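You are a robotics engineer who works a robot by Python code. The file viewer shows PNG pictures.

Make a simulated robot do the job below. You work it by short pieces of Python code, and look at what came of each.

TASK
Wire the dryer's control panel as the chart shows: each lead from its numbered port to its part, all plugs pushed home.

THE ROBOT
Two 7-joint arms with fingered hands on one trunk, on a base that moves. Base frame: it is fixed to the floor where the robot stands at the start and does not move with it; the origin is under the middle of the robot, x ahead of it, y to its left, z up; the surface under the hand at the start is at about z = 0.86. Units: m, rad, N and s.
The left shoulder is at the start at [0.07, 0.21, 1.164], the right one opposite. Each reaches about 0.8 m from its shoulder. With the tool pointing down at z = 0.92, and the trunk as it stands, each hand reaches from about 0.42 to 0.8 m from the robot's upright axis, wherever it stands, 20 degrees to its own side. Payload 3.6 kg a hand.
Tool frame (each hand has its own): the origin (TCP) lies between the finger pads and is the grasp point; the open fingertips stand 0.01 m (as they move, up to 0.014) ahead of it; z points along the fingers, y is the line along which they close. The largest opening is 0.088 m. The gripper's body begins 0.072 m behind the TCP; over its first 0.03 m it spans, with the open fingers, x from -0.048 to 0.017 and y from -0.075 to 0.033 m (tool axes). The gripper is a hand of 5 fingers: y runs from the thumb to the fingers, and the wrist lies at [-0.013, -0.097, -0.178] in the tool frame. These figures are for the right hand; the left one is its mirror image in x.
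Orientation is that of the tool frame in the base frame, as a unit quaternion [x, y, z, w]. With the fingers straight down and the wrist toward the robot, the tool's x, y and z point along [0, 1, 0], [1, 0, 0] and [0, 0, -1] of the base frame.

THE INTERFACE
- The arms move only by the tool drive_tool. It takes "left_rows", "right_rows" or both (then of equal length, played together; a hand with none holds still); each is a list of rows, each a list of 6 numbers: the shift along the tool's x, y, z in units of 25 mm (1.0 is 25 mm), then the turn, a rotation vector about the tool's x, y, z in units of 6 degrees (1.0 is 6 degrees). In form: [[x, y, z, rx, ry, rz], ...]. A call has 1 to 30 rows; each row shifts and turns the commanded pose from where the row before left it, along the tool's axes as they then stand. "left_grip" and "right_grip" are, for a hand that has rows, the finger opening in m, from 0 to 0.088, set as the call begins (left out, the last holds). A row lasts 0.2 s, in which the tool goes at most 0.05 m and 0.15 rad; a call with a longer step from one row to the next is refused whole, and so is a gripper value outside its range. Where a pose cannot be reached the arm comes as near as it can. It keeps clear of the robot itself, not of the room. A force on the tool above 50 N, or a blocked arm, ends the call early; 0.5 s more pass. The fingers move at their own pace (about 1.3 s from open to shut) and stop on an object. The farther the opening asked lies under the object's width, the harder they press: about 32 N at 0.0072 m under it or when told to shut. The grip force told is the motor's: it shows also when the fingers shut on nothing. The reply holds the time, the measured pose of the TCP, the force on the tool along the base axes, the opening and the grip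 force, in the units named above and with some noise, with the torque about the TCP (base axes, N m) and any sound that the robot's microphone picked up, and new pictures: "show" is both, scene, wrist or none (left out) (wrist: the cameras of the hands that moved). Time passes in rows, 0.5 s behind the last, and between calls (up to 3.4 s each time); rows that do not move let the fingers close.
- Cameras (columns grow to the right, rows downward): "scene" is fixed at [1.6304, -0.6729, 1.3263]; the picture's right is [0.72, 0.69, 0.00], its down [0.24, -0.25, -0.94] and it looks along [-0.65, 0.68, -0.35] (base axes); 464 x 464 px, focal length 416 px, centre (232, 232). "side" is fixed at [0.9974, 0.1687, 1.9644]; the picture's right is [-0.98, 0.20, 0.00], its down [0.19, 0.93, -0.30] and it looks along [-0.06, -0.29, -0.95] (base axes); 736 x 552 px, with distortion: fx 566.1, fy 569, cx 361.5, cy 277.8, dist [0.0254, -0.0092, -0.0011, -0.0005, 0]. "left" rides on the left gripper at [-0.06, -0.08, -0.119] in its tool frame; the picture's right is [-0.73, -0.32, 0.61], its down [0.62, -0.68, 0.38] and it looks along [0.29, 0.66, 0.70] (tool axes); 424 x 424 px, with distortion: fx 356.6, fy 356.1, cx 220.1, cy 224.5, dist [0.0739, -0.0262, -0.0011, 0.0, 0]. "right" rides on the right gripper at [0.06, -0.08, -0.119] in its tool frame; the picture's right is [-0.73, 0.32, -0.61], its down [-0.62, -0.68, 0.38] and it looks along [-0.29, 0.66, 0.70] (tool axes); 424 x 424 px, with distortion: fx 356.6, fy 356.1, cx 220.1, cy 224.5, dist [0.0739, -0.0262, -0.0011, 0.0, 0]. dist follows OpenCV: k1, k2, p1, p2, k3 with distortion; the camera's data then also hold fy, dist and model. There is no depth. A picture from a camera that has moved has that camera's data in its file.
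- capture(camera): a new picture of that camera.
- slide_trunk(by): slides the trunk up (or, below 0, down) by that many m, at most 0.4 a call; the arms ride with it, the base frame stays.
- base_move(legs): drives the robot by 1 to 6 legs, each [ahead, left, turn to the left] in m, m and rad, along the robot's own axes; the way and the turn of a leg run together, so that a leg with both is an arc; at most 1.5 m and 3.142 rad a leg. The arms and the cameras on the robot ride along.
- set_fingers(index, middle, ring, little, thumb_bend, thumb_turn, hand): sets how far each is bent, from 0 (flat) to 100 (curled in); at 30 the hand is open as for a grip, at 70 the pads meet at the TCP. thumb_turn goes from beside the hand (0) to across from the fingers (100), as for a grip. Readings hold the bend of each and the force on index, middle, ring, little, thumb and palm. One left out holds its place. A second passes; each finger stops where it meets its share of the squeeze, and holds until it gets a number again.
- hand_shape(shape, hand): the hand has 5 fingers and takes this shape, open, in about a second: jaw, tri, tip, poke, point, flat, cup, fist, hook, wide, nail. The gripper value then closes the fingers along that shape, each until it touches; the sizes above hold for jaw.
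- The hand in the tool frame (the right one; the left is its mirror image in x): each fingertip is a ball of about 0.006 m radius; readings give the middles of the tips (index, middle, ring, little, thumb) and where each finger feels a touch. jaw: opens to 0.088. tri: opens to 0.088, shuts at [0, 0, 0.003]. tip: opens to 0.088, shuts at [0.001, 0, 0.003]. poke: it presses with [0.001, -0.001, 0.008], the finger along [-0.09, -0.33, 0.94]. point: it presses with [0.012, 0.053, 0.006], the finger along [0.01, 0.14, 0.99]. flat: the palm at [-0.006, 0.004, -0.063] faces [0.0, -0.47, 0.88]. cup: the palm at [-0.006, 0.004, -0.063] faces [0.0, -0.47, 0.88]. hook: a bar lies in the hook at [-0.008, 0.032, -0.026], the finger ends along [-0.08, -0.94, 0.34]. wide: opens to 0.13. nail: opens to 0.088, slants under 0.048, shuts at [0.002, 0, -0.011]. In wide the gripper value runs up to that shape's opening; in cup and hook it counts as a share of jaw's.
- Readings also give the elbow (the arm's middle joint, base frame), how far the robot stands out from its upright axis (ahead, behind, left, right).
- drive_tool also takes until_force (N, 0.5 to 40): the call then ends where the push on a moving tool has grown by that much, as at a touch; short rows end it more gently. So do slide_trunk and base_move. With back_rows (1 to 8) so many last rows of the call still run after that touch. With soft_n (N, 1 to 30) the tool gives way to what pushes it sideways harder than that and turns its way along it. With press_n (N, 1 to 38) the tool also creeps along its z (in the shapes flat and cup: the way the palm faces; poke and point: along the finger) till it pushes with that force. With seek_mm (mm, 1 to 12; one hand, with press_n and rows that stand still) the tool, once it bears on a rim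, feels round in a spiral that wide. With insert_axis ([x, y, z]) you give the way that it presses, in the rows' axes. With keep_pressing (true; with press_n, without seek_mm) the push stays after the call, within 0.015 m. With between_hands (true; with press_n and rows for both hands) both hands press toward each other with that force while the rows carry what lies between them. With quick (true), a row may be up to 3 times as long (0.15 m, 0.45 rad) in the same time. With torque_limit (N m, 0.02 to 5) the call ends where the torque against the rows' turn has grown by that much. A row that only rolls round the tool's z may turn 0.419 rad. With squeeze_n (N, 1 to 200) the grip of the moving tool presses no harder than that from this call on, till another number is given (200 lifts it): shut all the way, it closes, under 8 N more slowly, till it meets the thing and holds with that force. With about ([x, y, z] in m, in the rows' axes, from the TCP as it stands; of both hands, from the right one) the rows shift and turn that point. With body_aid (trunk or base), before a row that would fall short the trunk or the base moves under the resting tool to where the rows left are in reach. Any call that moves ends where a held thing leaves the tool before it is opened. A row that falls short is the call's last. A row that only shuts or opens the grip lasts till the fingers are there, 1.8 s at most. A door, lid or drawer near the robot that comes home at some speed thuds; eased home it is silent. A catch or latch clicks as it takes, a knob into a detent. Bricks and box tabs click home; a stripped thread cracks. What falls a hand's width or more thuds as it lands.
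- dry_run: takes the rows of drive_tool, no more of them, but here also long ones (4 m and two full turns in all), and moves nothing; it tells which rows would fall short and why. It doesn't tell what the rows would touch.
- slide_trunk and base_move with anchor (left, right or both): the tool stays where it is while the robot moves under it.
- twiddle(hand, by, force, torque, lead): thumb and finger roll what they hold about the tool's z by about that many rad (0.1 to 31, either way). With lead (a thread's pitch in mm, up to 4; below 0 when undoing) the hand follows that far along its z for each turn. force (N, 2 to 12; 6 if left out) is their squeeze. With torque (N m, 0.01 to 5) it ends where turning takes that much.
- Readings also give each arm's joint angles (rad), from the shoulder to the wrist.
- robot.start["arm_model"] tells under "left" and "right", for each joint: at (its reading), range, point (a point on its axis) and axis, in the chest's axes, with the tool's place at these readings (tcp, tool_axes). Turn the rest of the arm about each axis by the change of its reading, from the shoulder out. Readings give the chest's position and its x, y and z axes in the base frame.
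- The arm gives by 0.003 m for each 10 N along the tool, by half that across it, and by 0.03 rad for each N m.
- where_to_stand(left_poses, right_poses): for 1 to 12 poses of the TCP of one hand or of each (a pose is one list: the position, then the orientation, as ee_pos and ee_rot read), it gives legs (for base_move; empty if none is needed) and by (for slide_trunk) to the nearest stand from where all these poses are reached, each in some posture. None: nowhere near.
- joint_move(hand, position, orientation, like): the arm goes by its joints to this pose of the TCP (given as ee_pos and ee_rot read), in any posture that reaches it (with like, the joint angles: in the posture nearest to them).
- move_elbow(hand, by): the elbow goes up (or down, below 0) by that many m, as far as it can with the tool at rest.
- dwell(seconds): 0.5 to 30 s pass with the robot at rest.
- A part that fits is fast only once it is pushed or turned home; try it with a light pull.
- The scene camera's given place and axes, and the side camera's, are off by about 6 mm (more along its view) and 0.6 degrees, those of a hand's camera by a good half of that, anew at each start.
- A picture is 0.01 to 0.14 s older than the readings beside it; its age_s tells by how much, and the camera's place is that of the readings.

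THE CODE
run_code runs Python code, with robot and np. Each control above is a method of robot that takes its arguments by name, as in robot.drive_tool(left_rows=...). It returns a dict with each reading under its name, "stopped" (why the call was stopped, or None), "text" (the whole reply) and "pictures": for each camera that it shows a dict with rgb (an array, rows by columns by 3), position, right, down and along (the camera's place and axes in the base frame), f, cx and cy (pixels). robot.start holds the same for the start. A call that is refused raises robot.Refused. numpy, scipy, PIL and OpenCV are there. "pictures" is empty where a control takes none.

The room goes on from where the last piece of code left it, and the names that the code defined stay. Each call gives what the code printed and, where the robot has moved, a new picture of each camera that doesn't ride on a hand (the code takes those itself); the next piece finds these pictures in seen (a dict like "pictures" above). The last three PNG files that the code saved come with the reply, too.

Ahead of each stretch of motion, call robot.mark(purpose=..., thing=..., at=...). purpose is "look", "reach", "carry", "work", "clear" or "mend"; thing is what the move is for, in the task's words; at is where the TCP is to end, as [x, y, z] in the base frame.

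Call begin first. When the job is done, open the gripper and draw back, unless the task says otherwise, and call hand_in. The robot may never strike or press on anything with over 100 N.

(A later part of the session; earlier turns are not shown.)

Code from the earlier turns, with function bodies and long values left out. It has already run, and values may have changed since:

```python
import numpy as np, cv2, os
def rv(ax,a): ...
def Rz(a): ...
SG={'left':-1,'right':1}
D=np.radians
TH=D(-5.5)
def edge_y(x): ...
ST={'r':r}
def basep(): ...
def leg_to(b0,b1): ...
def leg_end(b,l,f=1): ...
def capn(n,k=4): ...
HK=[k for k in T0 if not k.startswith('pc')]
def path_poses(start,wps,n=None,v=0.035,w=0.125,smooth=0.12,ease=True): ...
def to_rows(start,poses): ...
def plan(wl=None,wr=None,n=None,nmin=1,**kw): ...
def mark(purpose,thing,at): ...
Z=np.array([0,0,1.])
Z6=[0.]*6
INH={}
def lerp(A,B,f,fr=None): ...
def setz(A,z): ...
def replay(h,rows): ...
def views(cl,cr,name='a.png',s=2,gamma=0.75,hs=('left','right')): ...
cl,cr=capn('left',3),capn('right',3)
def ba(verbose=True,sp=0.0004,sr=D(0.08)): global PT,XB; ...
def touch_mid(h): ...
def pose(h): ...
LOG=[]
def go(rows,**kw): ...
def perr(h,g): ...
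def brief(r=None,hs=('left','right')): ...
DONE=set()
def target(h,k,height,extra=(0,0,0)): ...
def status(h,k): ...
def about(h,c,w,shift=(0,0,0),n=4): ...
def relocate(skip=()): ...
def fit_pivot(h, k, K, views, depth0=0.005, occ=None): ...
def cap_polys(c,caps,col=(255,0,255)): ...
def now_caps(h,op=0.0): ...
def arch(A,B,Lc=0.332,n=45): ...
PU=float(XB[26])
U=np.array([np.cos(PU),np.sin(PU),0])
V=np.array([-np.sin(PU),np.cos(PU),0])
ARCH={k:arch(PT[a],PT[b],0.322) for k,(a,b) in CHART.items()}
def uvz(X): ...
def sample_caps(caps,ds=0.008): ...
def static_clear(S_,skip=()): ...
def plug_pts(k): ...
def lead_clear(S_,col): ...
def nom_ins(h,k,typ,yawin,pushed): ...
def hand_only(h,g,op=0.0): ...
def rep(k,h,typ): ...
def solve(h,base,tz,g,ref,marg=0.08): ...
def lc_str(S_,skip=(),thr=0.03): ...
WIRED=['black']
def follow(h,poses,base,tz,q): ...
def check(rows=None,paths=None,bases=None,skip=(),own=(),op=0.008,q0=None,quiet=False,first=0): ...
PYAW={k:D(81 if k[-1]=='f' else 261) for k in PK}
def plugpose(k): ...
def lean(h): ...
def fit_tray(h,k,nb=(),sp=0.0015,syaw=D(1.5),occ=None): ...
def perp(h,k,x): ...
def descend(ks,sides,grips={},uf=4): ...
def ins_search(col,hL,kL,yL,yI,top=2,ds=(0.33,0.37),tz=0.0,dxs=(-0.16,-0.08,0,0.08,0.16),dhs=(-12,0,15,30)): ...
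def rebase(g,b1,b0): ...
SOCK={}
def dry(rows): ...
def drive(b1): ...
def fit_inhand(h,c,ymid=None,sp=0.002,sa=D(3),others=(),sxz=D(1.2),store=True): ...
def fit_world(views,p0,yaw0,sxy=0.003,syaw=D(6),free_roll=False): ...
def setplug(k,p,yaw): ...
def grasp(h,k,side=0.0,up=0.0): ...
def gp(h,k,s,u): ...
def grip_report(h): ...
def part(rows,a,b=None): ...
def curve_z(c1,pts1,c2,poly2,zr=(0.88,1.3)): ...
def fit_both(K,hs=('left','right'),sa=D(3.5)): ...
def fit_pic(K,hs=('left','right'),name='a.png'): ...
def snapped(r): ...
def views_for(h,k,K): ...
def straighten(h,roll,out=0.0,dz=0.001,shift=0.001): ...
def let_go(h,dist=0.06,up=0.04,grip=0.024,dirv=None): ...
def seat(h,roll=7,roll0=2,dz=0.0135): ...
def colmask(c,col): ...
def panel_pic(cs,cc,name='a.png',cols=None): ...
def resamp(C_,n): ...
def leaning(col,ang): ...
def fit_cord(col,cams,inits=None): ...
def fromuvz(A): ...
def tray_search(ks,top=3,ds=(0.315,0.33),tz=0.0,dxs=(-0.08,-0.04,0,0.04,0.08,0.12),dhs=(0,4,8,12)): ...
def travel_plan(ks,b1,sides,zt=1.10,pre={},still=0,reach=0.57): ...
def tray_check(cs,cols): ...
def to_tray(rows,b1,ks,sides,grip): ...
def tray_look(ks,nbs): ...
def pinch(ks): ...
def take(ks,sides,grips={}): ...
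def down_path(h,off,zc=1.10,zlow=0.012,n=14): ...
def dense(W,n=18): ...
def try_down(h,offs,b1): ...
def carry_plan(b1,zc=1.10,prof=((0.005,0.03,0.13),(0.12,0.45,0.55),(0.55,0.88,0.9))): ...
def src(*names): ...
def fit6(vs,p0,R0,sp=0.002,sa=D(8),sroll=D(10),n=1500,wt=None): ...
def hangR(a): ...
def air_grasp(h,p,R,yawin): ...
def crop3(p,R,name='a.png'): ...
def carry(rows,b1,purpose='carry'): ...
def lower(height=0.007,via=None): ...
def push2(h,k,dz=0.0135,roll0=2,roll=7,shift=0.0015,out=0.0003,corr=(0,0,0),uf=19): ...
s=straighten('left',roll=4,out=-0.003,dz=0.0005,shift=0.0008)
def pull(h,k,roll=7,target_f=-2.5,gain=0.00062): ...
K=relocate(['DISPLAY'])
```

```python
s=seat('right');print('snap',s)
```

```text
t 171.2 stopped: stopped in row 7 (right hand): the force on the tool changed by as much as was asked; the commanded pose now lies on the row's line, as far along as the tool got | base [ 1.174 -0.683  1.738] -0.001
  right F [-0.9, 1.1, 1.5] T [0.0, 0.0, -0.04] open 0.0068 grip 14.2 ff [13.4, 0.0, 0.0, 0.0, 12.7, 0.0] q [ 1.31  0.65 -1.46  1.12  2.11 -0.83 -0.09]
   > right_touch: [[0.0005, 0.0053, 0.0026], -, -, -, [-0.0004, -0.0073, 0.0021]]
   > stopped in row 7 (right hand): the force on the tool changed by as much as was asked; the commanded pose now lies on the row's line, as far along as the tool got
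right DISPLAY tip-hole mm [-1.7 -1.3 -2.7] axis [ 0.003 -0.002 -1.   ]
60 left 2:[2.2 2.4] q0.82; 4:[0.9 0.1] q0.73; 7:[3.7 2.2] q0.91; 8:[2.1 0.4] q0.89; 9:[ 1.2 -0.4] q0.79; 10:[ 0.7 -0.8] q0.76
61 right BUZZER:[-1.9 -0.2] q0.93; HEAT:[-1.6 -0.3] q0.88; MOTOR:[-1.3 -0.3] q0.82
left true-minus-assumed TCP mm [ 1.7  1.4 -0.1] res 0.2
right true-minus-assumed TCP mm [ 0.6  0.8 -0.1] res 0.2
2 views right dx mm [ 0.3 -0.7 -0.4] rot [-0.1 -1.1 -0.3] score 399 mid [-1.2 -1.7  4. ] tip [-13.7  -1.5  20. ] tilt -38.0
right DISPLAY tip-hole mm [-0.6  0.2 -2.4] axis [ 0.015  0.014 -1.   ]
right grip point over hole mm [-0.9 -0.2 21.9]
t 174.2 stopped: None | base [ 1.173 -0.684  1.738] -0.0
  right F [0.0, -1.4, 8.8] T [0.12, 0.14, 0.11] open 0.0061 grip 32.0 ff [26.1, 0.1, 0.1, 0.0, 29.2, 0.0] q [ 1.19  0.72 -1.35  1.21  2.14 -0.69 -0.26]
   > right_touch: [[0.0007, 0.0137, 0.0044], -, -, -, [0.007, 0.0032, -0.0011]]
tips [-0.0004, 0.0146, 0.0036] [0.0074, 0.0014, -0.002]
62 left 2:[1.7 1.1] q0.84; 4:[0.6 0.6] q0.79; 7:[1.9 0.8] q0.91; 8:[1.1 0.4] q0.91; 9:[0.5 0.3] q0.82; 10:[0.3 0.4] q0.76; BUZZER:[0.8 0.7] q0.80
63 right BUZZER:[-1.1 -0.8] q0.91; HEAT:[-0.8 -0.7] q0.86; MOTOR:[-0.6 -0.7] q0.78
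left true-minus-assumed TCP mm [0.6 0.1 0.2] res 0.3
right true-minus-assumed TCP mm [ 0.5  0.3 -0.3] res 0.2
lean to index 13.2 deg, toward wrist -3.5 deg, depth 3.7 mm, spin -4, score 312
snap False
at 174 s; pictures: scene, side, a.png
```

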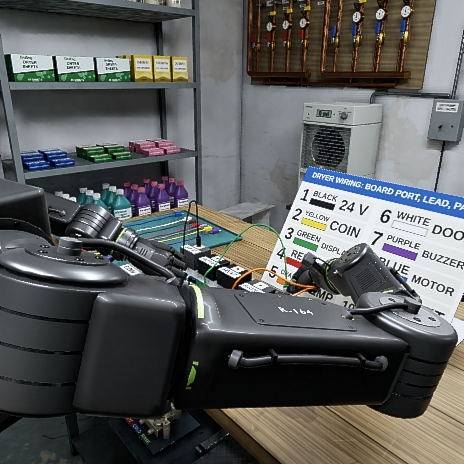

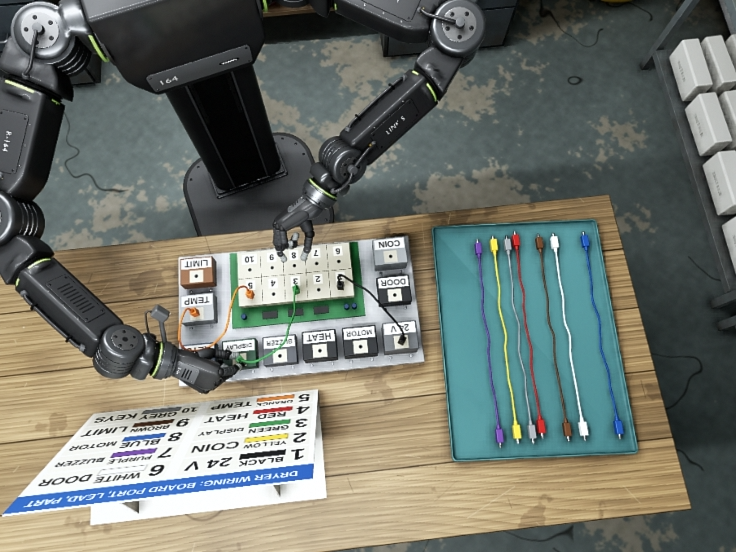

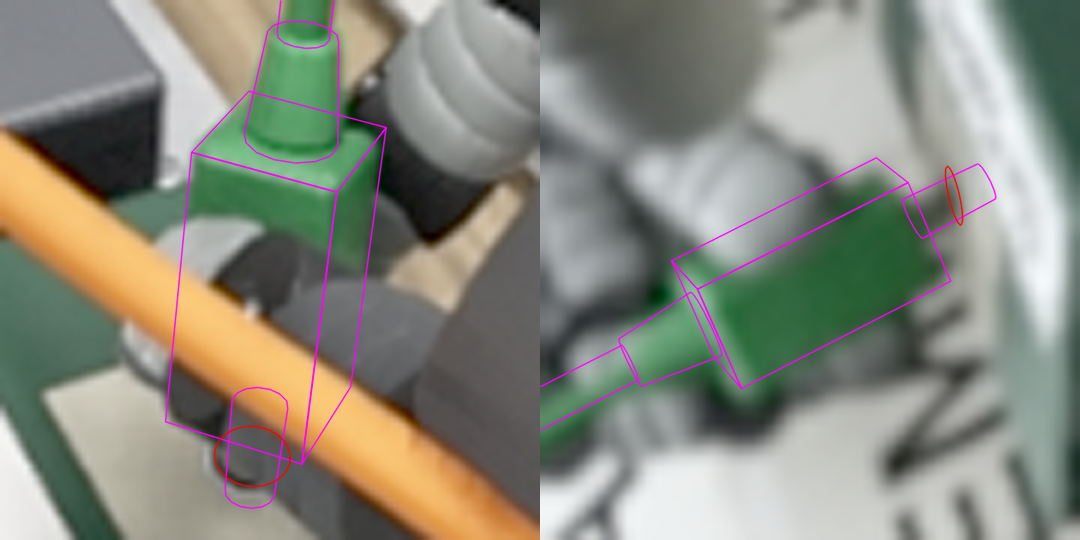

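```python
h='right';R=pose(h)[1];y=R[:,1].copy();y[2]=0;y/=np.linalg.norm(y)
rows=about(h,PT['DISPLAY'],np.cross(y,Z)*D(11),-Z*0.004,5);check(rows,own=('DISPLAY',),op=0);dry(rows)
s=straighten('right',roll=11,out=0.001,dz=0.004,shift=0.001);print('snap',s)
```

```text
right: ik 0 static 10 KEYS/thumb@4 | arch5 -0@0 
hands 190@0
dry 5 rows: every row is in reach
t 175.7 stopped: None | base [ 1.173 -0.683  1.738] -0.0
  right F [0.5, 2.2, 9.8] T [0.11, 0.09, 0.06] open 0.0065 grip 31.8 ff [26.5, 0.1, 0.0, 0.0, 25.9, 0.0] q [ 1.02  0.76 -1.19  1.28  2.22 -0.58 -0.5 ]
   > right_touch: [[0.0007, 0.016, 0.0037], -, -, -, [0.0079, 0.0073, -0.0017]]
tips [-0.0003, 0.0173, 0.0048] [0.0099, 0.0053, -0.0032]
64 left 2:[1.2 1. ] q0.84; 4:[0.4 0.4] q0.78; 7:[1.3 0.6] q0.91; 8:[0.6 0.3] q0.90; 9:[0.2 0.3] q0.80; 10:[-0.   0.3] q0.77; BUZZER:[0.5 0.9] q0.77
65 right BUZZER:[ 0.2 -1.5] q0.72; HEAT:[-0.6 -1.2] q0.76; MOTOR:[-0.4 -1.4] q0.73
left true-minus-assumed TCP mm [0.5 0.2 0. ] res 0.3
right true-minus-assumed TCP mm [ 0.2  0.  -0.9] res 0.4
lean to index 10.4 deg, toward wrist -0.6 deg, depth 4.7 mm, spin -8, score 282
snap False
at 176 s; pictures: scene, side, a.png
```

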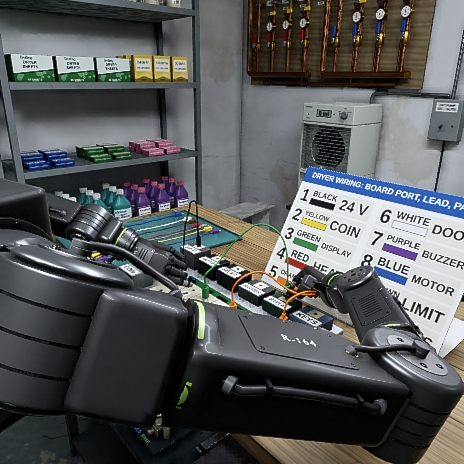

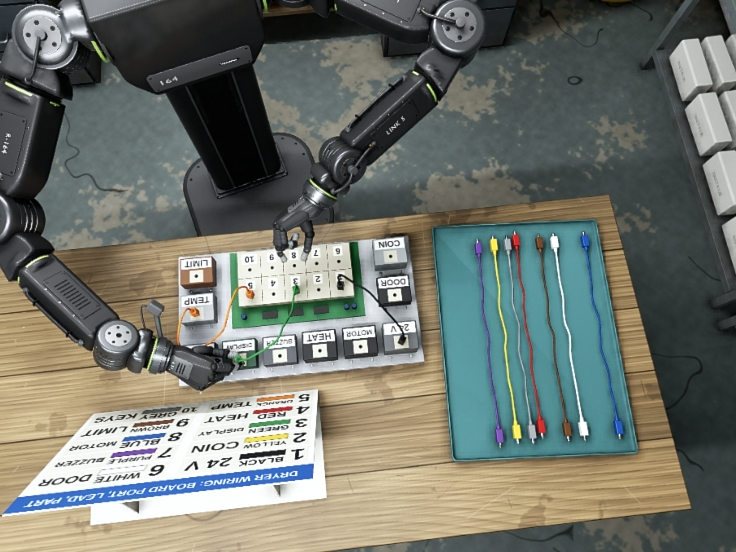

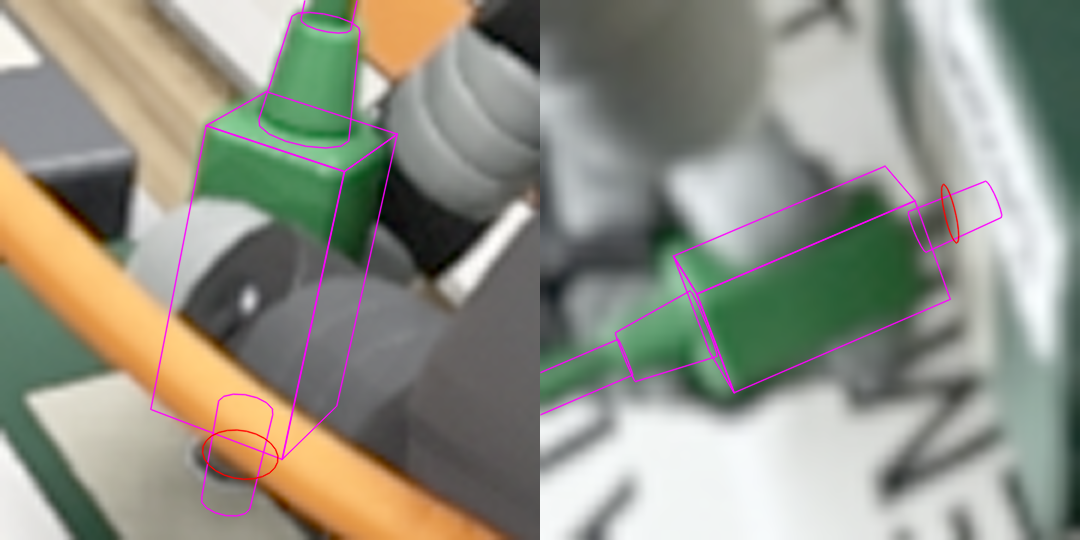

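```python
def rel(P,k,h):
    p,R=P;y=R[:,1].copy();roll=np.degrees(np.arcsin(y[2]));y[2]=0;y/=np.linalg.norm(y);l=-R[:,2].copy();l[2]=0;l-=y*(l@y);l/=np.linalg.norm(l);d=p-PT[k]
    return f'y {d@y*1000:.1f} l {d@l*1000:.1f} z {d[2]*1000:.1f} roll {roll:.1f} pitch {np.degrees(np.arctan2(-R[:,2]@l,-R[2,2])):.1f}'
for t,rows_,kw,cp,rp in LOG:
    if 'until_force' not in kw or len(rows_)>1:continue
    h=list(rows_)[0][:-5];k=min(HK,key=lambda k:np.linalg.norm(PT[k]-cp[h][0]))
    if np.linalg.norm(PT[k]-cp[h][0])<0.04:print(t,h,k,kw['until_force'],rel(cp[h],k,h))
r=ST['r'];p,R=pose('right');print(np.cross(PT['DISPLAY']-p,r['right_wrist_force']),r['right_wrist_torque'])
print({k:v for k,v in r.items() if k.startswith('right') and k not in('right_joint angles',)})
```

```text
28.7 right 1 5 y -1.1 l 3.8 z 20.9 roll 1.8 pitch 56.2
31.2 right 1 16 y 0.7 l 5.1 z 14.2 roll 2.0 pitch 56.7
32.6 right 1 12 y -1.4 l 2.9 z 11.7 roll 8.7 pitch 56.7
34.4 right 1 11 y -3.2 l 2.5 z 17.4 roll 3.7 pitch 56.3
39.2 left 24V 4.5 y 1.1 l 0.7 z 20.8 roll -0.3 pitch 42.2
41.2 left 24V 17 y -1.4 l 4.0 z 11.7 roll 4.5 pitch 42.3
42.8 left 24V 10 y -4.6 l 4.8 z 9.9 roll 11.0 pitch 42.6
44.6 left 24V 14.1 y -5.0 l 4.4 z 13.7 roll 3.4 pitch 42.1
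88.0 right TEMP 4.5 y 1.5 l 5.4 z 22.0 roll 0.4 pitch 53.6
90.2 right TEMP 17 y -2.3 l 4.5 z 13.5 roll 8.2 pitch 54.7
91.6 right TEMP 10 y -4.5 l 3.0 z 9.9 roll 13.8 pitch 55.1
93.5 right TEMP 14.3 y -5.8 l 3.1 z 14.3 roll 5.7 pitch 54.0
99.0 left 5 4.5 y -1.2 l 2.1 z 19.0 roll 0.7 pitch 32.2
101.9 left 5 19 y -6.2 l 0.9 z 9.6 roll 10.0 pitch 32.7
103.7 left 5 13.5 y -2.7 l 0.6 z 13.1 roll 3.8 pitch 32.3
158.8 left 3 4.5 y 1.0 l 5.8 z 21.4 roll 1.0 pitch 51.2
162.3 left 3 19 y -4.0 l 7.3 z 11.1 roll 10.2 pitch 52.4
164.0 left 3 10 y -7.7 l 2.5 z 9.7 roll 14.0 pitch 52.4
166.2 left 3 16.0 y -5.5 l 0.1 z 15.8 roll 4.8 pitch 51.3
171.2 right DISPLAY 4.5 y 1.8 l -0.3 z 21.9 roll -0.4 pitch 36.8
174.2 right DISPLAY 19 y -3.6 l 1.6 z 13.6 roll 9.1 pitch 37.2
175.7 right DISPLAY 10 y -7.0 l 3.5 z 9.4 roll 20.3 pitch 38.6
[ 0.0565  0.063  -0.017 ] [0.11, 0.09, 0.06]
{'right_ee_pos': [1.198, -0.044, 0.9057], 'right_ee_rot': [-0.339, 0.872, 0.063, -0.348], 'right_wrist_force': [0.5, 2.2, 9.8], 'right_wrist_torque': [0.11, 0.09, 0.06], 'right_opening': 0.0065, 'right_grip_force': 31.8, 'right_shape': 'tip', 'right_bend': [58.0, 100.0, 100.0, 100.0, 73.0, 97.0], 'right_finger forces': [26.5, 0.1, 0.0, 0.0, 25.9, 0.0], 'right_fingertips': [[-0.0003, 0.0173, 0.0048], [-0.0066, -0.002, -0.0497], [-0.0218, -0.0044, -0.0548], [-0.0308, -0.0049, -0.0589], [0.0099, 0.0053, -0.0032]], 'right_touch': [[0.0007, 0.016, 0.0037], None, None, None, [0.0079, 0.0073, -0.0017]], 'right_elbow': [1.5217, -0.3387, 1.047], "right joints allow a turn about the tool's z of": [0.175, -0.698]}
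at 176 s; pictures: none, as the robot has not moved
```

```python
mark('work','green lead',target('right','DISPLAY',-0.009)[0])
r=go({'right_rows':[Z6]*2},squeeze_n=11,right_grip=0.0);brief(hs=['right']);print(r['right_fingertips'][0],r['right_fingertips'][4],r['right_bend'],rel(pose('right'),'DISPLAY','right'))
K=relocate(['DISPLAY']);fit_pivot('right','DISPLAY',K,views_for('right','DISPLAY',K),depth0=0.0085 if snapped(r) else 0.005)
```

```text
t 176.7 stopped: None | base [ 1.174 -0.683  1.738] 0.0
  right F [-1.3, 4.9, 7.7] T [0.08, 0.12, 0.0] open 0.0047 grip 11.5 ff [15.8, 0.0, 0.1, 0.1, 11.6, 0.0] q [ 1.02  0.76 -1.19  1.28  2.22 -0.58 -0.5 ]
   > left_mean force: [-0.17, -0.09, -0.22]
   > right_mean force: [-1.09, 3.43, 9.88]
   > right_touch: [[0.0008, 0.0122, 0.0048], -, -, -, [0.0075, 0.0038, -0.0002]]
   > heard: snap
[-0.0009, 0.0141, 0.0052] [0.0095, -0.0006, -0.0011] [60.0, 100.0, 100.0, 100.0, 74.0, 97.0] y -5.6 l 4.0 z 7.3 roll 20.2 pitch 38.6
66 left 2:[0.1 2. ] q0.83; 4:[-0.3  1.2] q0.72; 7:[-0.2  2. ] q0.90; 8:[-0.4  1.5] q0.88; 9:[-0.7  1.3] q0.80; 10:[-0.7  1.2] q0.75; BUZZER:[0.  1.2] q0.77
67 right BUZZER:[-0.2 -0.2] q0.75; HEAT:[-0.1  0.2] q0.75; MOTOR:[0.2 0.3] q0.71
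left true-minus-assumed TCP mm [ 0.6 -0.3 -0.5] res 0.2
right true-minus-assumed TCP mm [ 0.3 -0.1  0.1] res 0.2
lean to index -0.3 deg, toward wrist -1.0 deg, depth 8.6 mm, spin -13, score 342
at 177 s; pictures: scene, side, a.png
```

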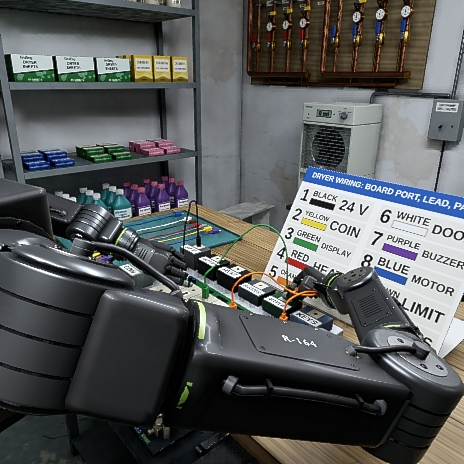

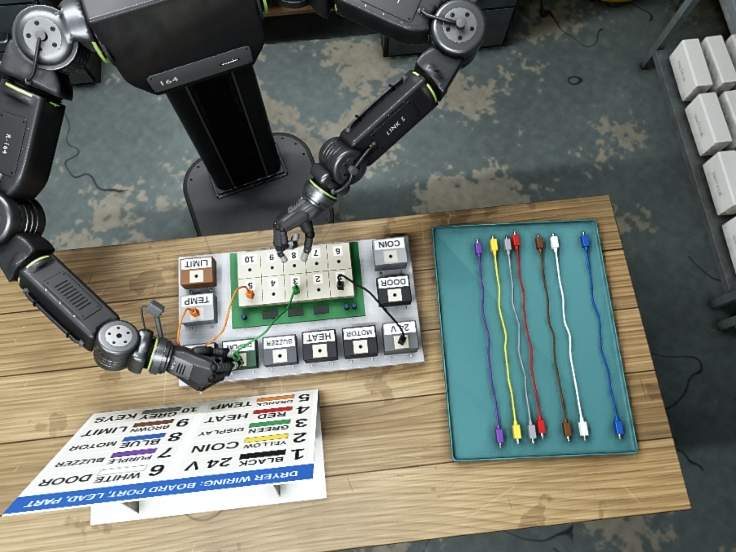

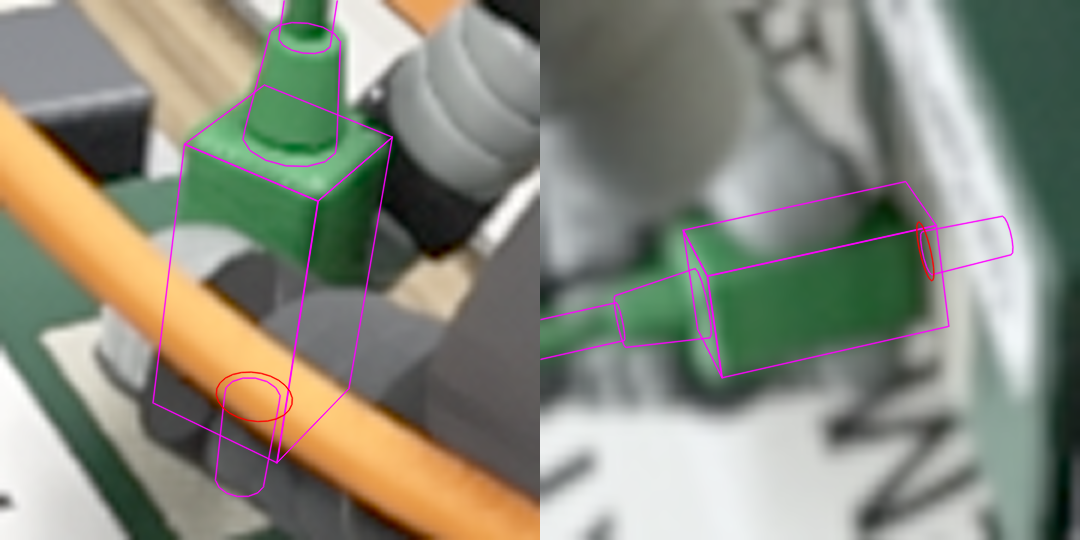

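```python
r=pull('right','DISPLAY',roll=13,gain=0.0008);print(rel(pose('right'),'DISPLAY','right'))
K=relocate(['DISPLAY']);fit_pivot('right','DISPLAY',K,views_for('right','DISPLAY',K),depth0=0.0085)
```

```text
t 178.5 stopped: None | base [ 1.174 -0.68   1.738] 0.001
  right F [-0.9, 3.9, -2.7] T [0.0, -0.01, -0.07] open 0.0031 grip 11.1 ff [13.2, 0.1, 0.0, 0.0, 9.0, 0.1] q [ 1.22  0.73 -1.4   1.23  2.14 -0.69 -0.21]
   > right_touch: [[0.003, 0.0089, 0.0049], -, -, -, [0.0042, -0.002, 0.0009]]
tips [0.0029, 0.0122, 0.0055] [0.0032, -0.0062, 0.0021]
y -6.7 l 2.8 z 11.8 roll 6.8 pitch 37.1
68 left 2:[ 4.6 -0.3] q0.85; 4:[ 2.8 -0.7] q0.79; 7:[ 5.8 -1. ] q0.91; 8:[ 4.1 -1.3] q0.91; 9:[ 2.9 -1.5] q0.80; 10:[ 2.4 -1.3] q0.76
69 right BUZZER:[-3.5  0.7] q0.90; HEAT:[-3.4  0.7] q0.81; MOTOR:[-3.2  0.7] q0.79
left true-minus-assumed TCP mm [0.7 1.  1.4] res 0.3
right true-minus-assumed TCP mm [0.7 1.9 0.4] res 0.2
lean to index -8.2 deg, toward wrist -0.8 deg, depth 7.8 mm, spin 6, score 358
at 179 s; pictures: scene, side, a.png
```

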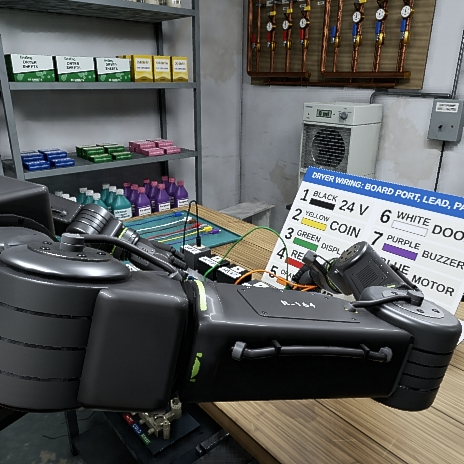

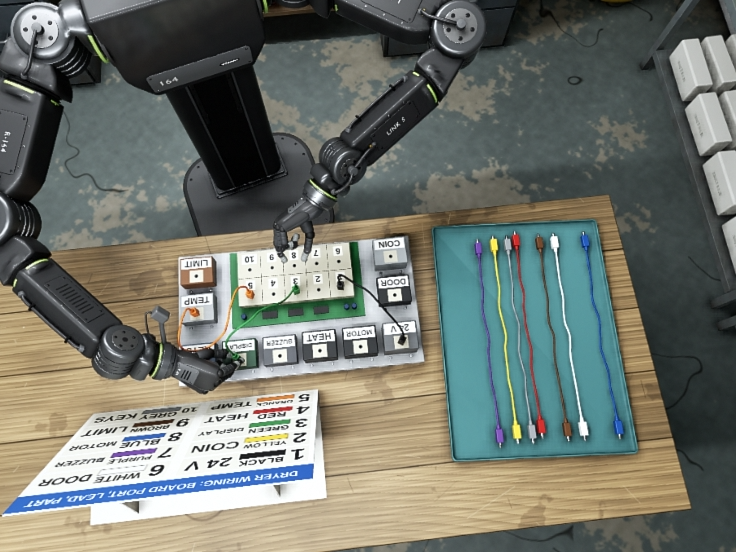

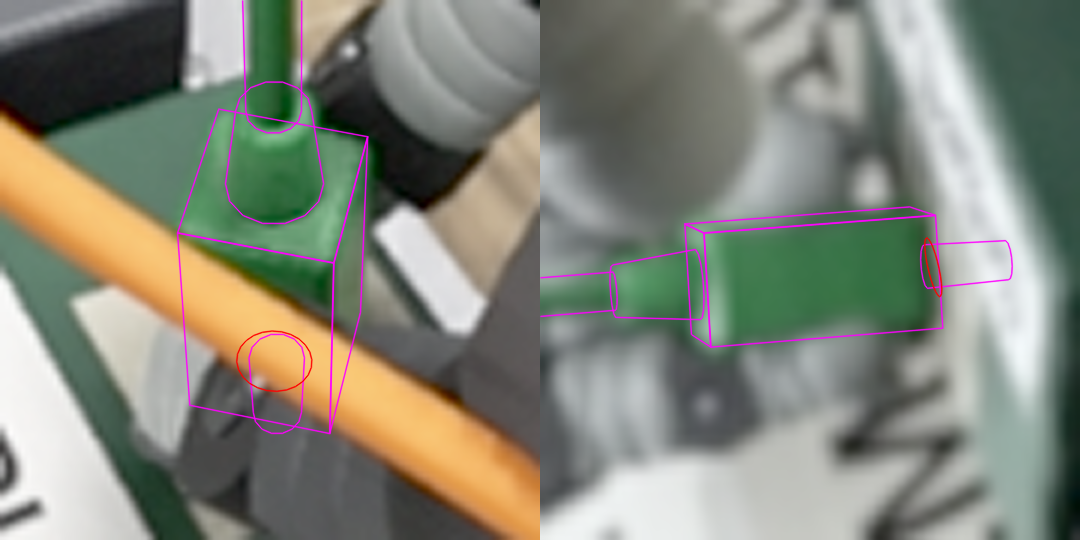

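```python
WIRED.append('green');ARCH['green']=arch(PT['3'],PT['DISPLAY'])
cs=capn('side',4);cc=capn('scene',4)
print({k:(np.round(uvz(PT[k]),4)[:2].tolist(),round(np.degrees(PYAW[k]-PU),1)) for k in PT if k[:-1] in('purple','yellow','grey','red','brown','white','blue')})
tray_check(cs,['purple','yellow','grey','red','brown','white','blue'])
KS={'left':'redf','right':'redn'};SIDES={'left':-0.0045,'right':-0.0045}
bts=tray_search(KS,ds=(0.31,0.33),dxs=(-0.08,-0.04,0,0.04,0.08))
panel_pic(cs,cc)
for yL in(40,55,70):
    ins_search('red','left','HEAT',yL,90,top=2)
```

```text
{'purplen': ([-0.372, -0.0068], np.float64(267.0)), 'purplef': ([-0.3523, 0.359], np.float64(87.0)), 'yellown': ([-0.4064, -0.0109], np.float64(267.0)), 'yellowf': ([-0.3865, 0.3551], np.float64(87.0)), 'greyn': ([-0.4341, -0.0086], np.float64(267.0)), 'greyf': ([-0.4143, 0.3577], np.float64(87.0)), 'redn': ([-0.4522, -0.0156], np.float64(267.0)), 'redf': ([-0.4322, 0.3504], np.float64(87.0)), 'brownn': ([-0.4996, -0.0053], np.float64(267.0)), 'brownf': ([-0.4794, 0.3596], np.float64(87.0)), 'whiten': ([-0.5302, -0.0042], np.float64(267.0)), 'whitef': ([-0.51, 0.3619], np.float64(87.0)), 'bluen': ([-0.5929, -0.0006], np.float64(267.0)), 'bluef': ([-0.5718, 0.3655], np.float64(87.0))}
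purple: n [-1.3 -0.1] -2deg; f [-1.   0.1] -1deg; 
yellow: n [0.1 0. ] 0deg; f [0.1 0.3] -0deg; 
grey: n [-0.1 -0.1] -0deg; f [0.  0.4] 0deg; 
red: n [-0.1 -0.1] -0deg; f [-0.1 -0.3] 0deg; 
brown: n [0.4 0.2] -0deg; f [-0.1 -0.2] 0deg; 
white: n [ 0.2 -0.4] 0deg; f [0.7 1.1] 2deg; 
blue: n [-0.1  0.1] 0deg; f [-1.9  0. ] -1deg; 
score 0.23 d0.31 dx-0.08 dh8 [ 0.657 -0.581  1.335] far elbow 0.89 near margin 0.25 q2 -0.01 | 
score 0.23 d0.31 dx-0.04 dh8 [ 0.617 -0.577  1.335] far elbow 0.85 near margin 0.25 q2 0.11 | 
score 0.23 d0.31 dx-0.04 dh12 [ 0.617 -0.577  1.265] far elbow 0.98 near margin 0.25 q2 -0.00 | 
lL HEAT 40, rI 4 90: n22 mg 0.43 d0.37 dx-0.16 dh15 [ 0.878 -0.662  1.213] hands 123 st 18MOTOR 23plate | L 1:-21 | I 
lL HEAT 40, rI 4 90: n22 mg 0.38 d0.33 dx-0.16 dh15 [ 0.882 -0.622  1.213] hands 123 st 18MOTOR 23plate | L 1:-21 | I 
lL HEAT 55, rI 4 90: n11 mg 0.34 d0.33 dx-0.16 dh30 [ 0.882 -0.622  0.951] hands 127 st 17MOTOR 23plate | L 1:-6 | I 
lL HEAT 55, rI 4 90: n11 mg 0.24 d0.33 dx-0.16 dh15 [ 0.882 -0.622  1.213] hands 127 st 17MOTOR 23plate | L 1:-6 | I 
lL HEAT 70, rI 4 90: n1 mg 0.08 d0.33 dx-0.16 dh30 [ 0.882 -0.622  0.951] hands 126 st 16MOTOR 23plate | L  | I
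at 179 s; pictures: a.png
```

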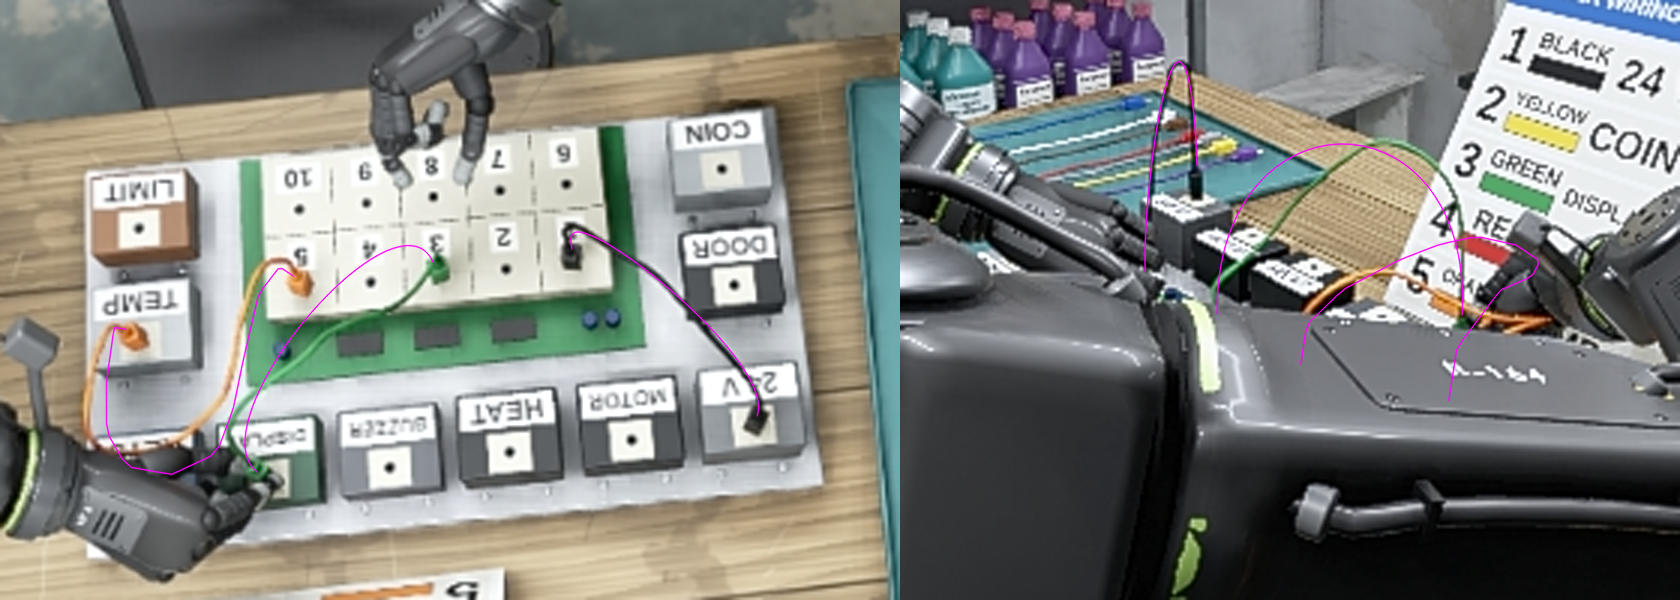

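```python
def exit_path(h,dirv=None,d1=0.018,off=(0,0),up=0.06,yc=None):
    p,R=pose(h);t=touch_mid(h);yc=(t[1] if t is not None else 0) if yc is None else yc;l=lean(h) if dirv is None else dirv;y=R[:,1]*yc
    return [(p+y+l*d1*0.3+Z*0.002,R),(p+y+l*d1+Z*0.008,R),(p+y+l*(d1+0.01)+U*off[0]+V*off[1]+Z*up,R)]
pre={'right':exit_path('right',off=(-0.01,0.0),up=0.07,yc=0.005)}
BT=bts[0]
LEAD='red'
rows=travel_plan(KS,BT,SIDES,pre=pre,still=2);print(len(rows['left_rows']))
print([np.round(uvz(g[0]),3).tolist() for g in replay('right',rows)])
print([np.round(uvz(g[0]),3).tolist() for g in replay('left',rows)])
```

```text
-- up
left: ik 0 static 102 plate/thumb@4
right: ik 0 static 56 chart/palm@4 | arch5 -7@4 | arch3 -3@8 
hands 61@17
-- drive [ 0.082  0.523 -0.403] least edge distance 0.31
left: ik 0 static 179 COIN/thumb@0
right: ik 0 static 178 COIN/thumb@6 
hands 61@5
-- down
left: ik 0 static -1 table/index@10
right: ik 0 static 0 table/thumb@10 
hands 58@1
dry 18 rows: every row is in reach
18
[[0.121, 0.173, 0.911], [0.121, 0.173, 0.911], [0.124, 0.181, 0.914], [0.132, 0.188, 0.939], [0.131, 0.191, 0.971], [0.121, 0.177, 0.995], [0.106, 0.157, 1.016], [0.091, 0.136, 1.037], [0.077, 0.115, 1.057], [0.062, 0.094, 1.072], [0.046, 0.071, 1.076], [0.03, 0.048, 1.08], [0.013, 0.026, 1.084], [-0.003, 0.003, 1.088], [-0.019, -0.02, 1.092], [-0.035, -0.043, 1.096], [-0.046, -0.058, 1.099], [-0.049, -0.064, 1.1]]
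[[-0.006, 0.002, 0.947], [-0.006, 0.002, 0.947], [-0.009, 0.003, 0.952], [-0.018, 0.004, 0.968], [-0.028, 0.005, 0.985], [-0.037, 0.006, 1.002], [-0.047, 0.008, 1.019], [-0.057, 0.009, 1.036], [-0.067, 0.01, 1.052], [-0.079, 0.012, 1.066], [-0.095, 0.014, 1.074], [-0.114, 0.016, 1.079], [-0.133, 0.018, 1.083], [-0.152, 0.021, 1.087], [-0.171, 0.023, 1.092], [-0.189, 0.025, 1.096], [-0.202, 0.027, 1.099], [-0.207, 0.028, 1.1]]
at 179 s; pictures: scene, side
```

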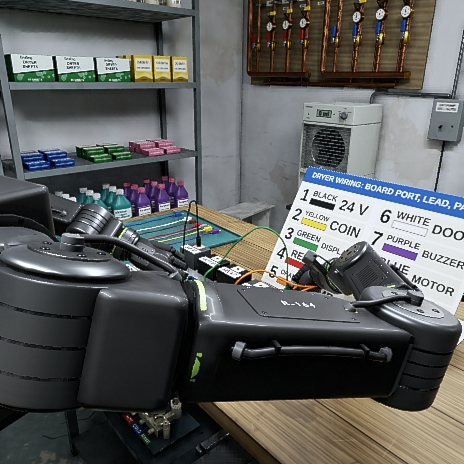

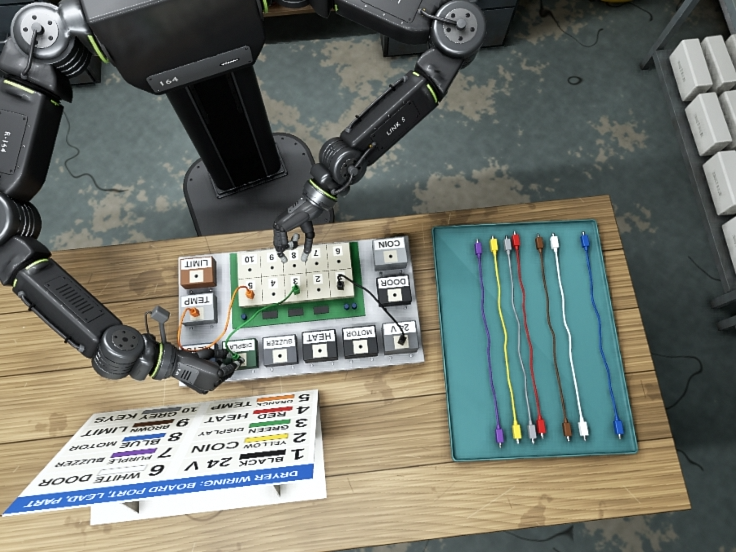

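```python
def plan2(W,head={},v=0.035,w=0.125):
    # head: explicit first poses (one per row) for a hand; the rest is smoothed
    st={h:(head[h][-1] if h in head else pose(h)) for h in W};nh={h:len(head.get(h,[])) for h in W}
    n=max(path_poses(st[h],W[h],v=v,w=w)+nh[h] for h in W)
    while True:
        rows={h+'_rows':to_rows(pose(h),list(head.get(h,[]))+path_poses(st[h],W[h],n=n-nh[h],v=v,w=w)) for h in W}
        a=np.vstack(list(rows.values()))
        if np.linalg.norm(a[:,:3],axis=1).max()*0.025<0.048 and np.linalg.norm(a[:,3:],axis=1).max()*D(6)<0.146: return rows
        n+=1
def exit_head(h,dirv=None,d1=0.02,yc=None):
    p,R=pose(h);t=touch_mid(h);yc=(t[1] if t is not None else 0) if yc is None else yc;l=lean(h) if dirv is None else dirv;y=R[:,1]*yc
    return [(p+y*0.5,R),(p+y,R),(p+y+l*d1*0.35+Z*0.002,R),(p+y+l*d1+Z*0.009,R)]
def travel_plan(ks,b1,sides,zt=1.10,pre={},head={},reach=0.57):
    b0=basep()[0];W={};G={h:grasp(h,k,sides[h],0.022) for h,k in ks.items()};T={}
    fw=np.array([np.cos(b1[2]),np.sin(b1[2]),0]);lf=np.cross(Z,fw)
    for h in('left','right'):
        p,R=G[h];a=(p-np.r_[b1[:2],0])@fw;T[h]=(np.r_[(p-fw*(a-np.clip(a,0.44,reach))-lf*SG[h]*0.05)[:2],zt],R)
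        if ks[h][-1]=='n': T[h]=(T[h][0],R@rv([0,1,0],-SG[h]*D(20)))
        t=rebase(T[h],b1,b0)
        W[h]=(list(pre[h]) if h in pre else [setz(lerp(head[h][-1] if h in head else pose(h),t,0.25,0.3),zt-0.02)])+[t]
    rows=plan2(W,head);print('-- up',len(rows['left_rows']));q=check(rows,first=4,own=tuple(SOCK.values())+('board',),op=0.02)
    leg=leg_to(b0,b1);bs=[leg_end(b0,leg,f) for f in np.linspace(0,1,14)]
    print('-- drive',np.round(leg,3),'least edge distance',round(min((edge_y(b[0])-b[1])*np.cos(TH) for b in bs),3));q=check(paths={h:[rebase(W[h][-1],b0,b) for b in bs] for h in W},bases=bs,q0=q)
    print('-- down');check(paths={h:[lerp(T[h],G[h],f) for f in np.linspace(0,1,10)]+[grasp(h,ks[h],sides[h])] for h in W},bases=[b1]*11,q0=q)
    dry(plan(*[W[h]+[rebase(G[h],b1,b0),rebase(grasp(h,ks[h],sides[h]),b1,b0)] for h in('left','right')],v=0.04,w=0.14,ease=False));return rows
Rr=pose('right')[1]
def turned(R,deg): return Rz(D(deg))@R
hd={'right':exit_head('right',yc=0.005)}
pre={'right':[(fromuvz([[0.148,0.198,1.0]])[0],Rr),(fromuvz([[0.14,0.175,1.095]])[0],turned(Rr,-6))]}
rows=travel_plan(KS,BT,SIDES,pre=pre,head=hd)
print([np.round(uvz(g[0]),3).tolist() for g in replay('right',rows)])
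```

```text
-- up 22
left: ik 0 static 122 plate/thumb@4
right: ik 0 static 21 KEYS/thumb@4 | arch5 -7@5 
hands 61@21
-- drive [ 0.082  0.523 -0.403] least edge distance 0.31
left: ik 0 static 179 COIN/thumb@0
right: ik 0 static 178 COIN/thumb@6 
hands 61@5
-- down
left: ik 0 static -1 table/index@10
right: ik 0 static 0 table/thumb@10 
hands 58@1
dry 21 rows: every row is in reach
[[0.119, 0.175, 0.911], [0.117, 0.177, 0.911], [0.123, 0.18, 0.913], [0.134, 0.187, 0.92], [0.136, 0.189, 0.93], [0.141, 0.192, 0.961], [0.145, 0.194, 0.995], [0.145, 0.19, 1.027], [0.142, 0.183, 1.059], [0.136, 0.171, 1.083], [0.123, 0.154, 1.094], [0.106, 0.132, 1.096], [0.089, 0.11, 1.096], [0.071, 0.088, 1.097], [0.054, 0.066, 1.097], [0.036, 0.044, 1.098], [0.019, 0.022, 1.098], [0.001, 0.0, 1.099], [-0.016, -0.022, 1.099], [-0.034, -0.044, 1.1], [-0.045, -0.059, 1.1], [-0.049, -0.064, 1.1]]
at 179 s; pictures: scene, side
```

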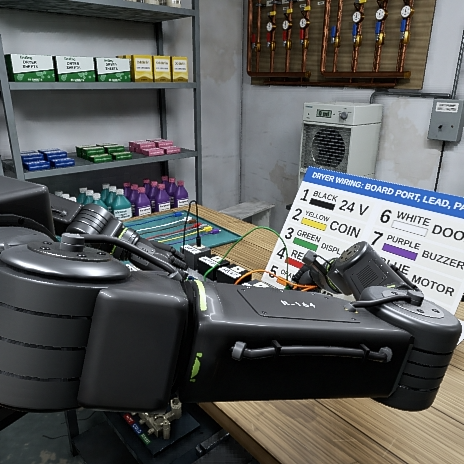

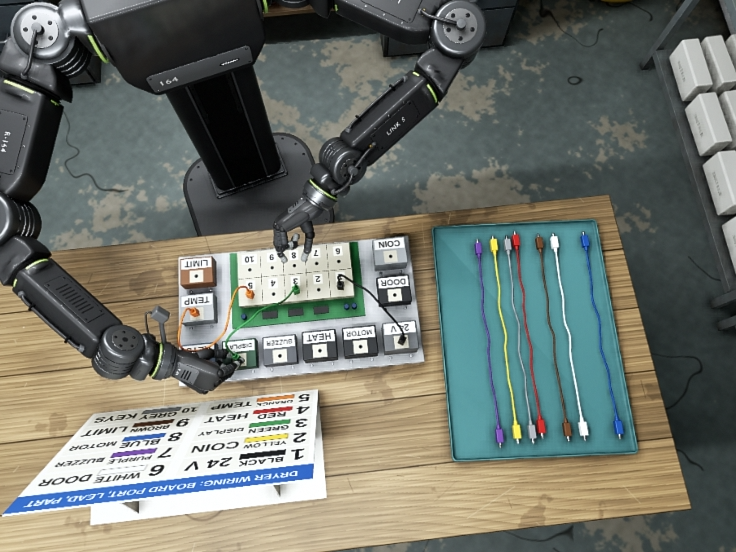

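```python
def leave(rows,h,thing,grip=0.024):
    mark('clear',thing+' lead',replay(h,rows)[-1][0]);r=go(rows,**{h+'_grip':grip});brief();INH.pop(h,None);DONE.add(SOCK[h])
    global cs,cc
    cs=capn('side',4);cc=capn('scene',4);panel_pic(cs,cc);return r
r=leave(rows,'right','green')
```

```text
t 183.7 stopped: None | base [ 1.172 -0.682  1.738] 0.001
  left F [0.4, -0.8, 0.1] T [0.0, -0.01, 0.01] open 0.0255 grip 0.1 ff [0.0, 0.1, 0.1, 0.0, 0.0, 0.0] q [ 1.97  1.21 -1.85  1.96  1.68 -0.57 -1.03]
  right F [0.1, 0.0, 0.7] T [0.01, 0.01, 0.0] open 0.0261 grip 0.1 ff [0.1, 0.0, 0.0, 0.1, 0.0, 0.0] q [ 1.74  0.2  -1.49  1.32  2.29 -1.29 -0.43]
at 184 s; pictures: scene, side, a.png
```

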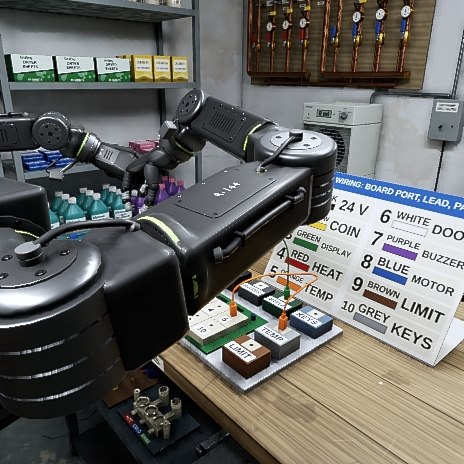

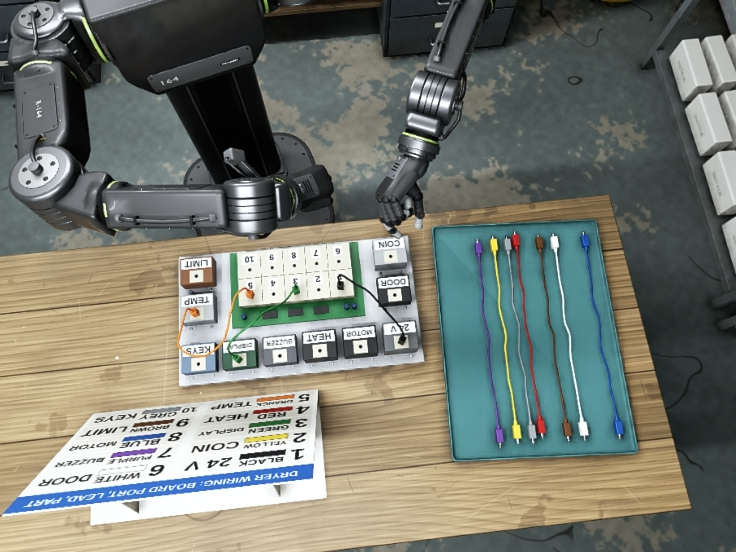

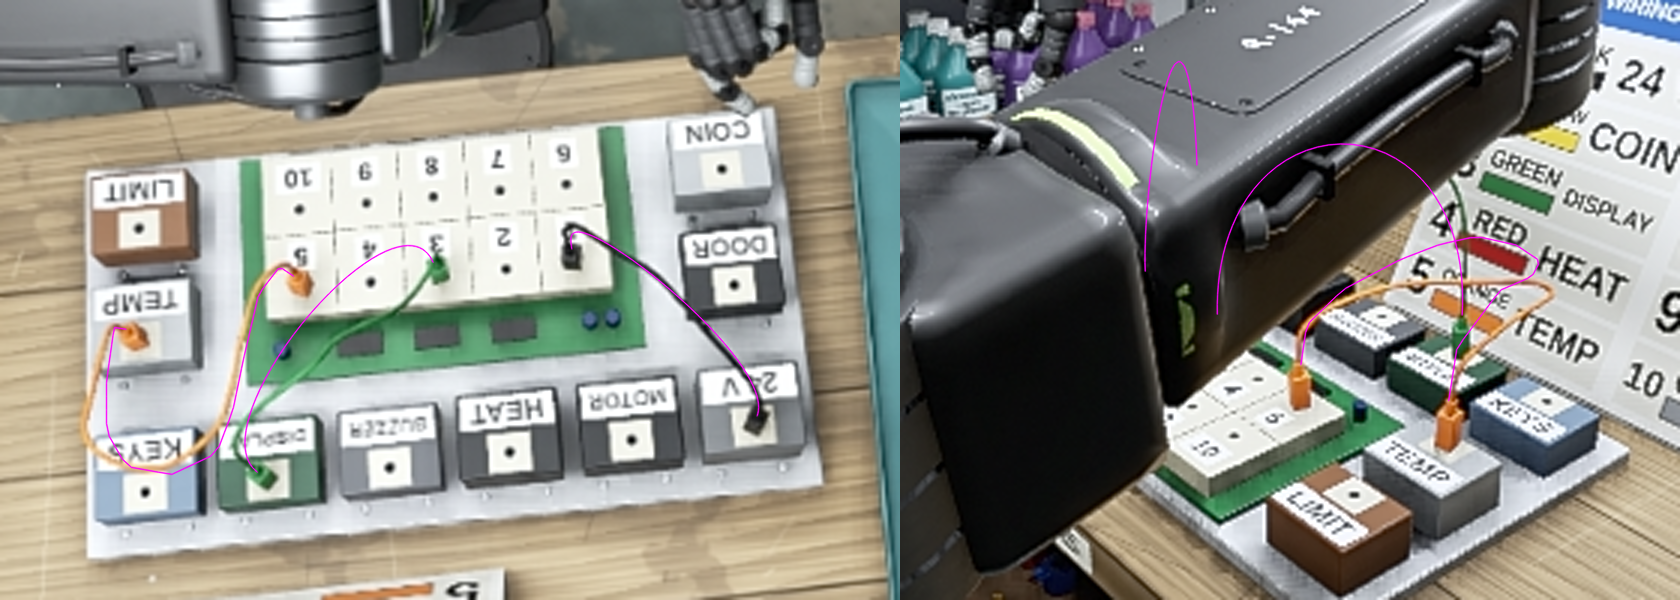

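```python
def to_tray(b1,ks,sides,grip):
    G={h:grasp(h,k,sides[h],0.022) for h,k in ks.items()};mark('reach',LEAD+' lead',G['right'][0])
    r=drive(b1)
    if r['stopped']:return
    W={h:[setz(lerp(pose(h),G[h],0.9,0.95),0.93),G[h]] for h in G};rows=plan(W['left'],W['right']);check(rows);
    r=go(rows,left_grip=grip['left'],right_grip=grip['right']);brief()
    for h in G:perr(h,G[h])
to_tray(BT,KS,SIDES,{'left':0.016,'right':0.016})
tray_look(KS,['grey','brown'])
cs=capn('side',4);cc=capn('scene',4)
panel_pic(cs,cc,'b.png')
```

```text
t 187.7 stopped: None | base [ 0.663 -0.58   1.331] 0.001
  left F [-0.5, -0.6, 0.3] T [0.02, -0.01, -0.02] open 0.0255 grip 0.0 ff [0.0, 0.1, 0.1, 0.0, 0.0, 0.0] q [ 1.97  1.21 -1.85  1.96  1.68 -0.57 -1.03]
  right F [0.2, 0.5, 0.5] T [0.02, -0.01, 0.02] open 0.0261 grip 0.0 ff [0.1, 0.0, 0.0, 0.1, 0.0, 0.0] q [ 1.74  0.2  -1.48  1.32  2.29 -1.3  -0.44]
left: ik 0 static 21 table/index@8
right: ik 0 static 22 table/thumb@8 
hands 59@0
t 190.6 stopped: None | base [ 0.664 -0.579  1.331] -0.0
  left F [0.9, 0.1, 0.6] T [0.03, 0.0, 0.0] open 0.0165 grip 0.1 ff [0.0, 0.0, 0.0, 0.0, 0.0, 0.0] q [ 1.26  0.58 -1.48  0.98  2.05 -0.43 -1.86]
  right F [-0.1, -0.1, -0.6] T [-0.01, -0.01, 0.03] open 0.0158 grip 0.1 ff [0.0, 0.0, 0.1, 0.0, 0.1, 0.1] q [ 1.3  -0.02 -1.63  1.06  2.28 -1.21 -0.56]
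left err mm [ 0.5 -0.2 -0.4] deg [-0.14 -0.2  -0.01] read-cam [0.1 1.5 0.6] elbow [0.3998, -0.1764, 1.0867]
right err mm [ 1.9 -1.  -1. ] deg [ 0.11 -0.15  0.14] read-cam [-1.2  2.8  0.8] elbow [0.9228, -0.2661, 1.0832]
left redf seen at mm [-1.1 -1.7  0.3] yaw -0.6 score 790
left offset [-0.  -0.5 -0.2]
right redn seen at mm [ 1.3 -2.  -0.1] yaw 0.1 score 550
right offset [ 1.2 -2.  -0.3]
at 191 s; pictures: scene, side, a.png, b.png
```

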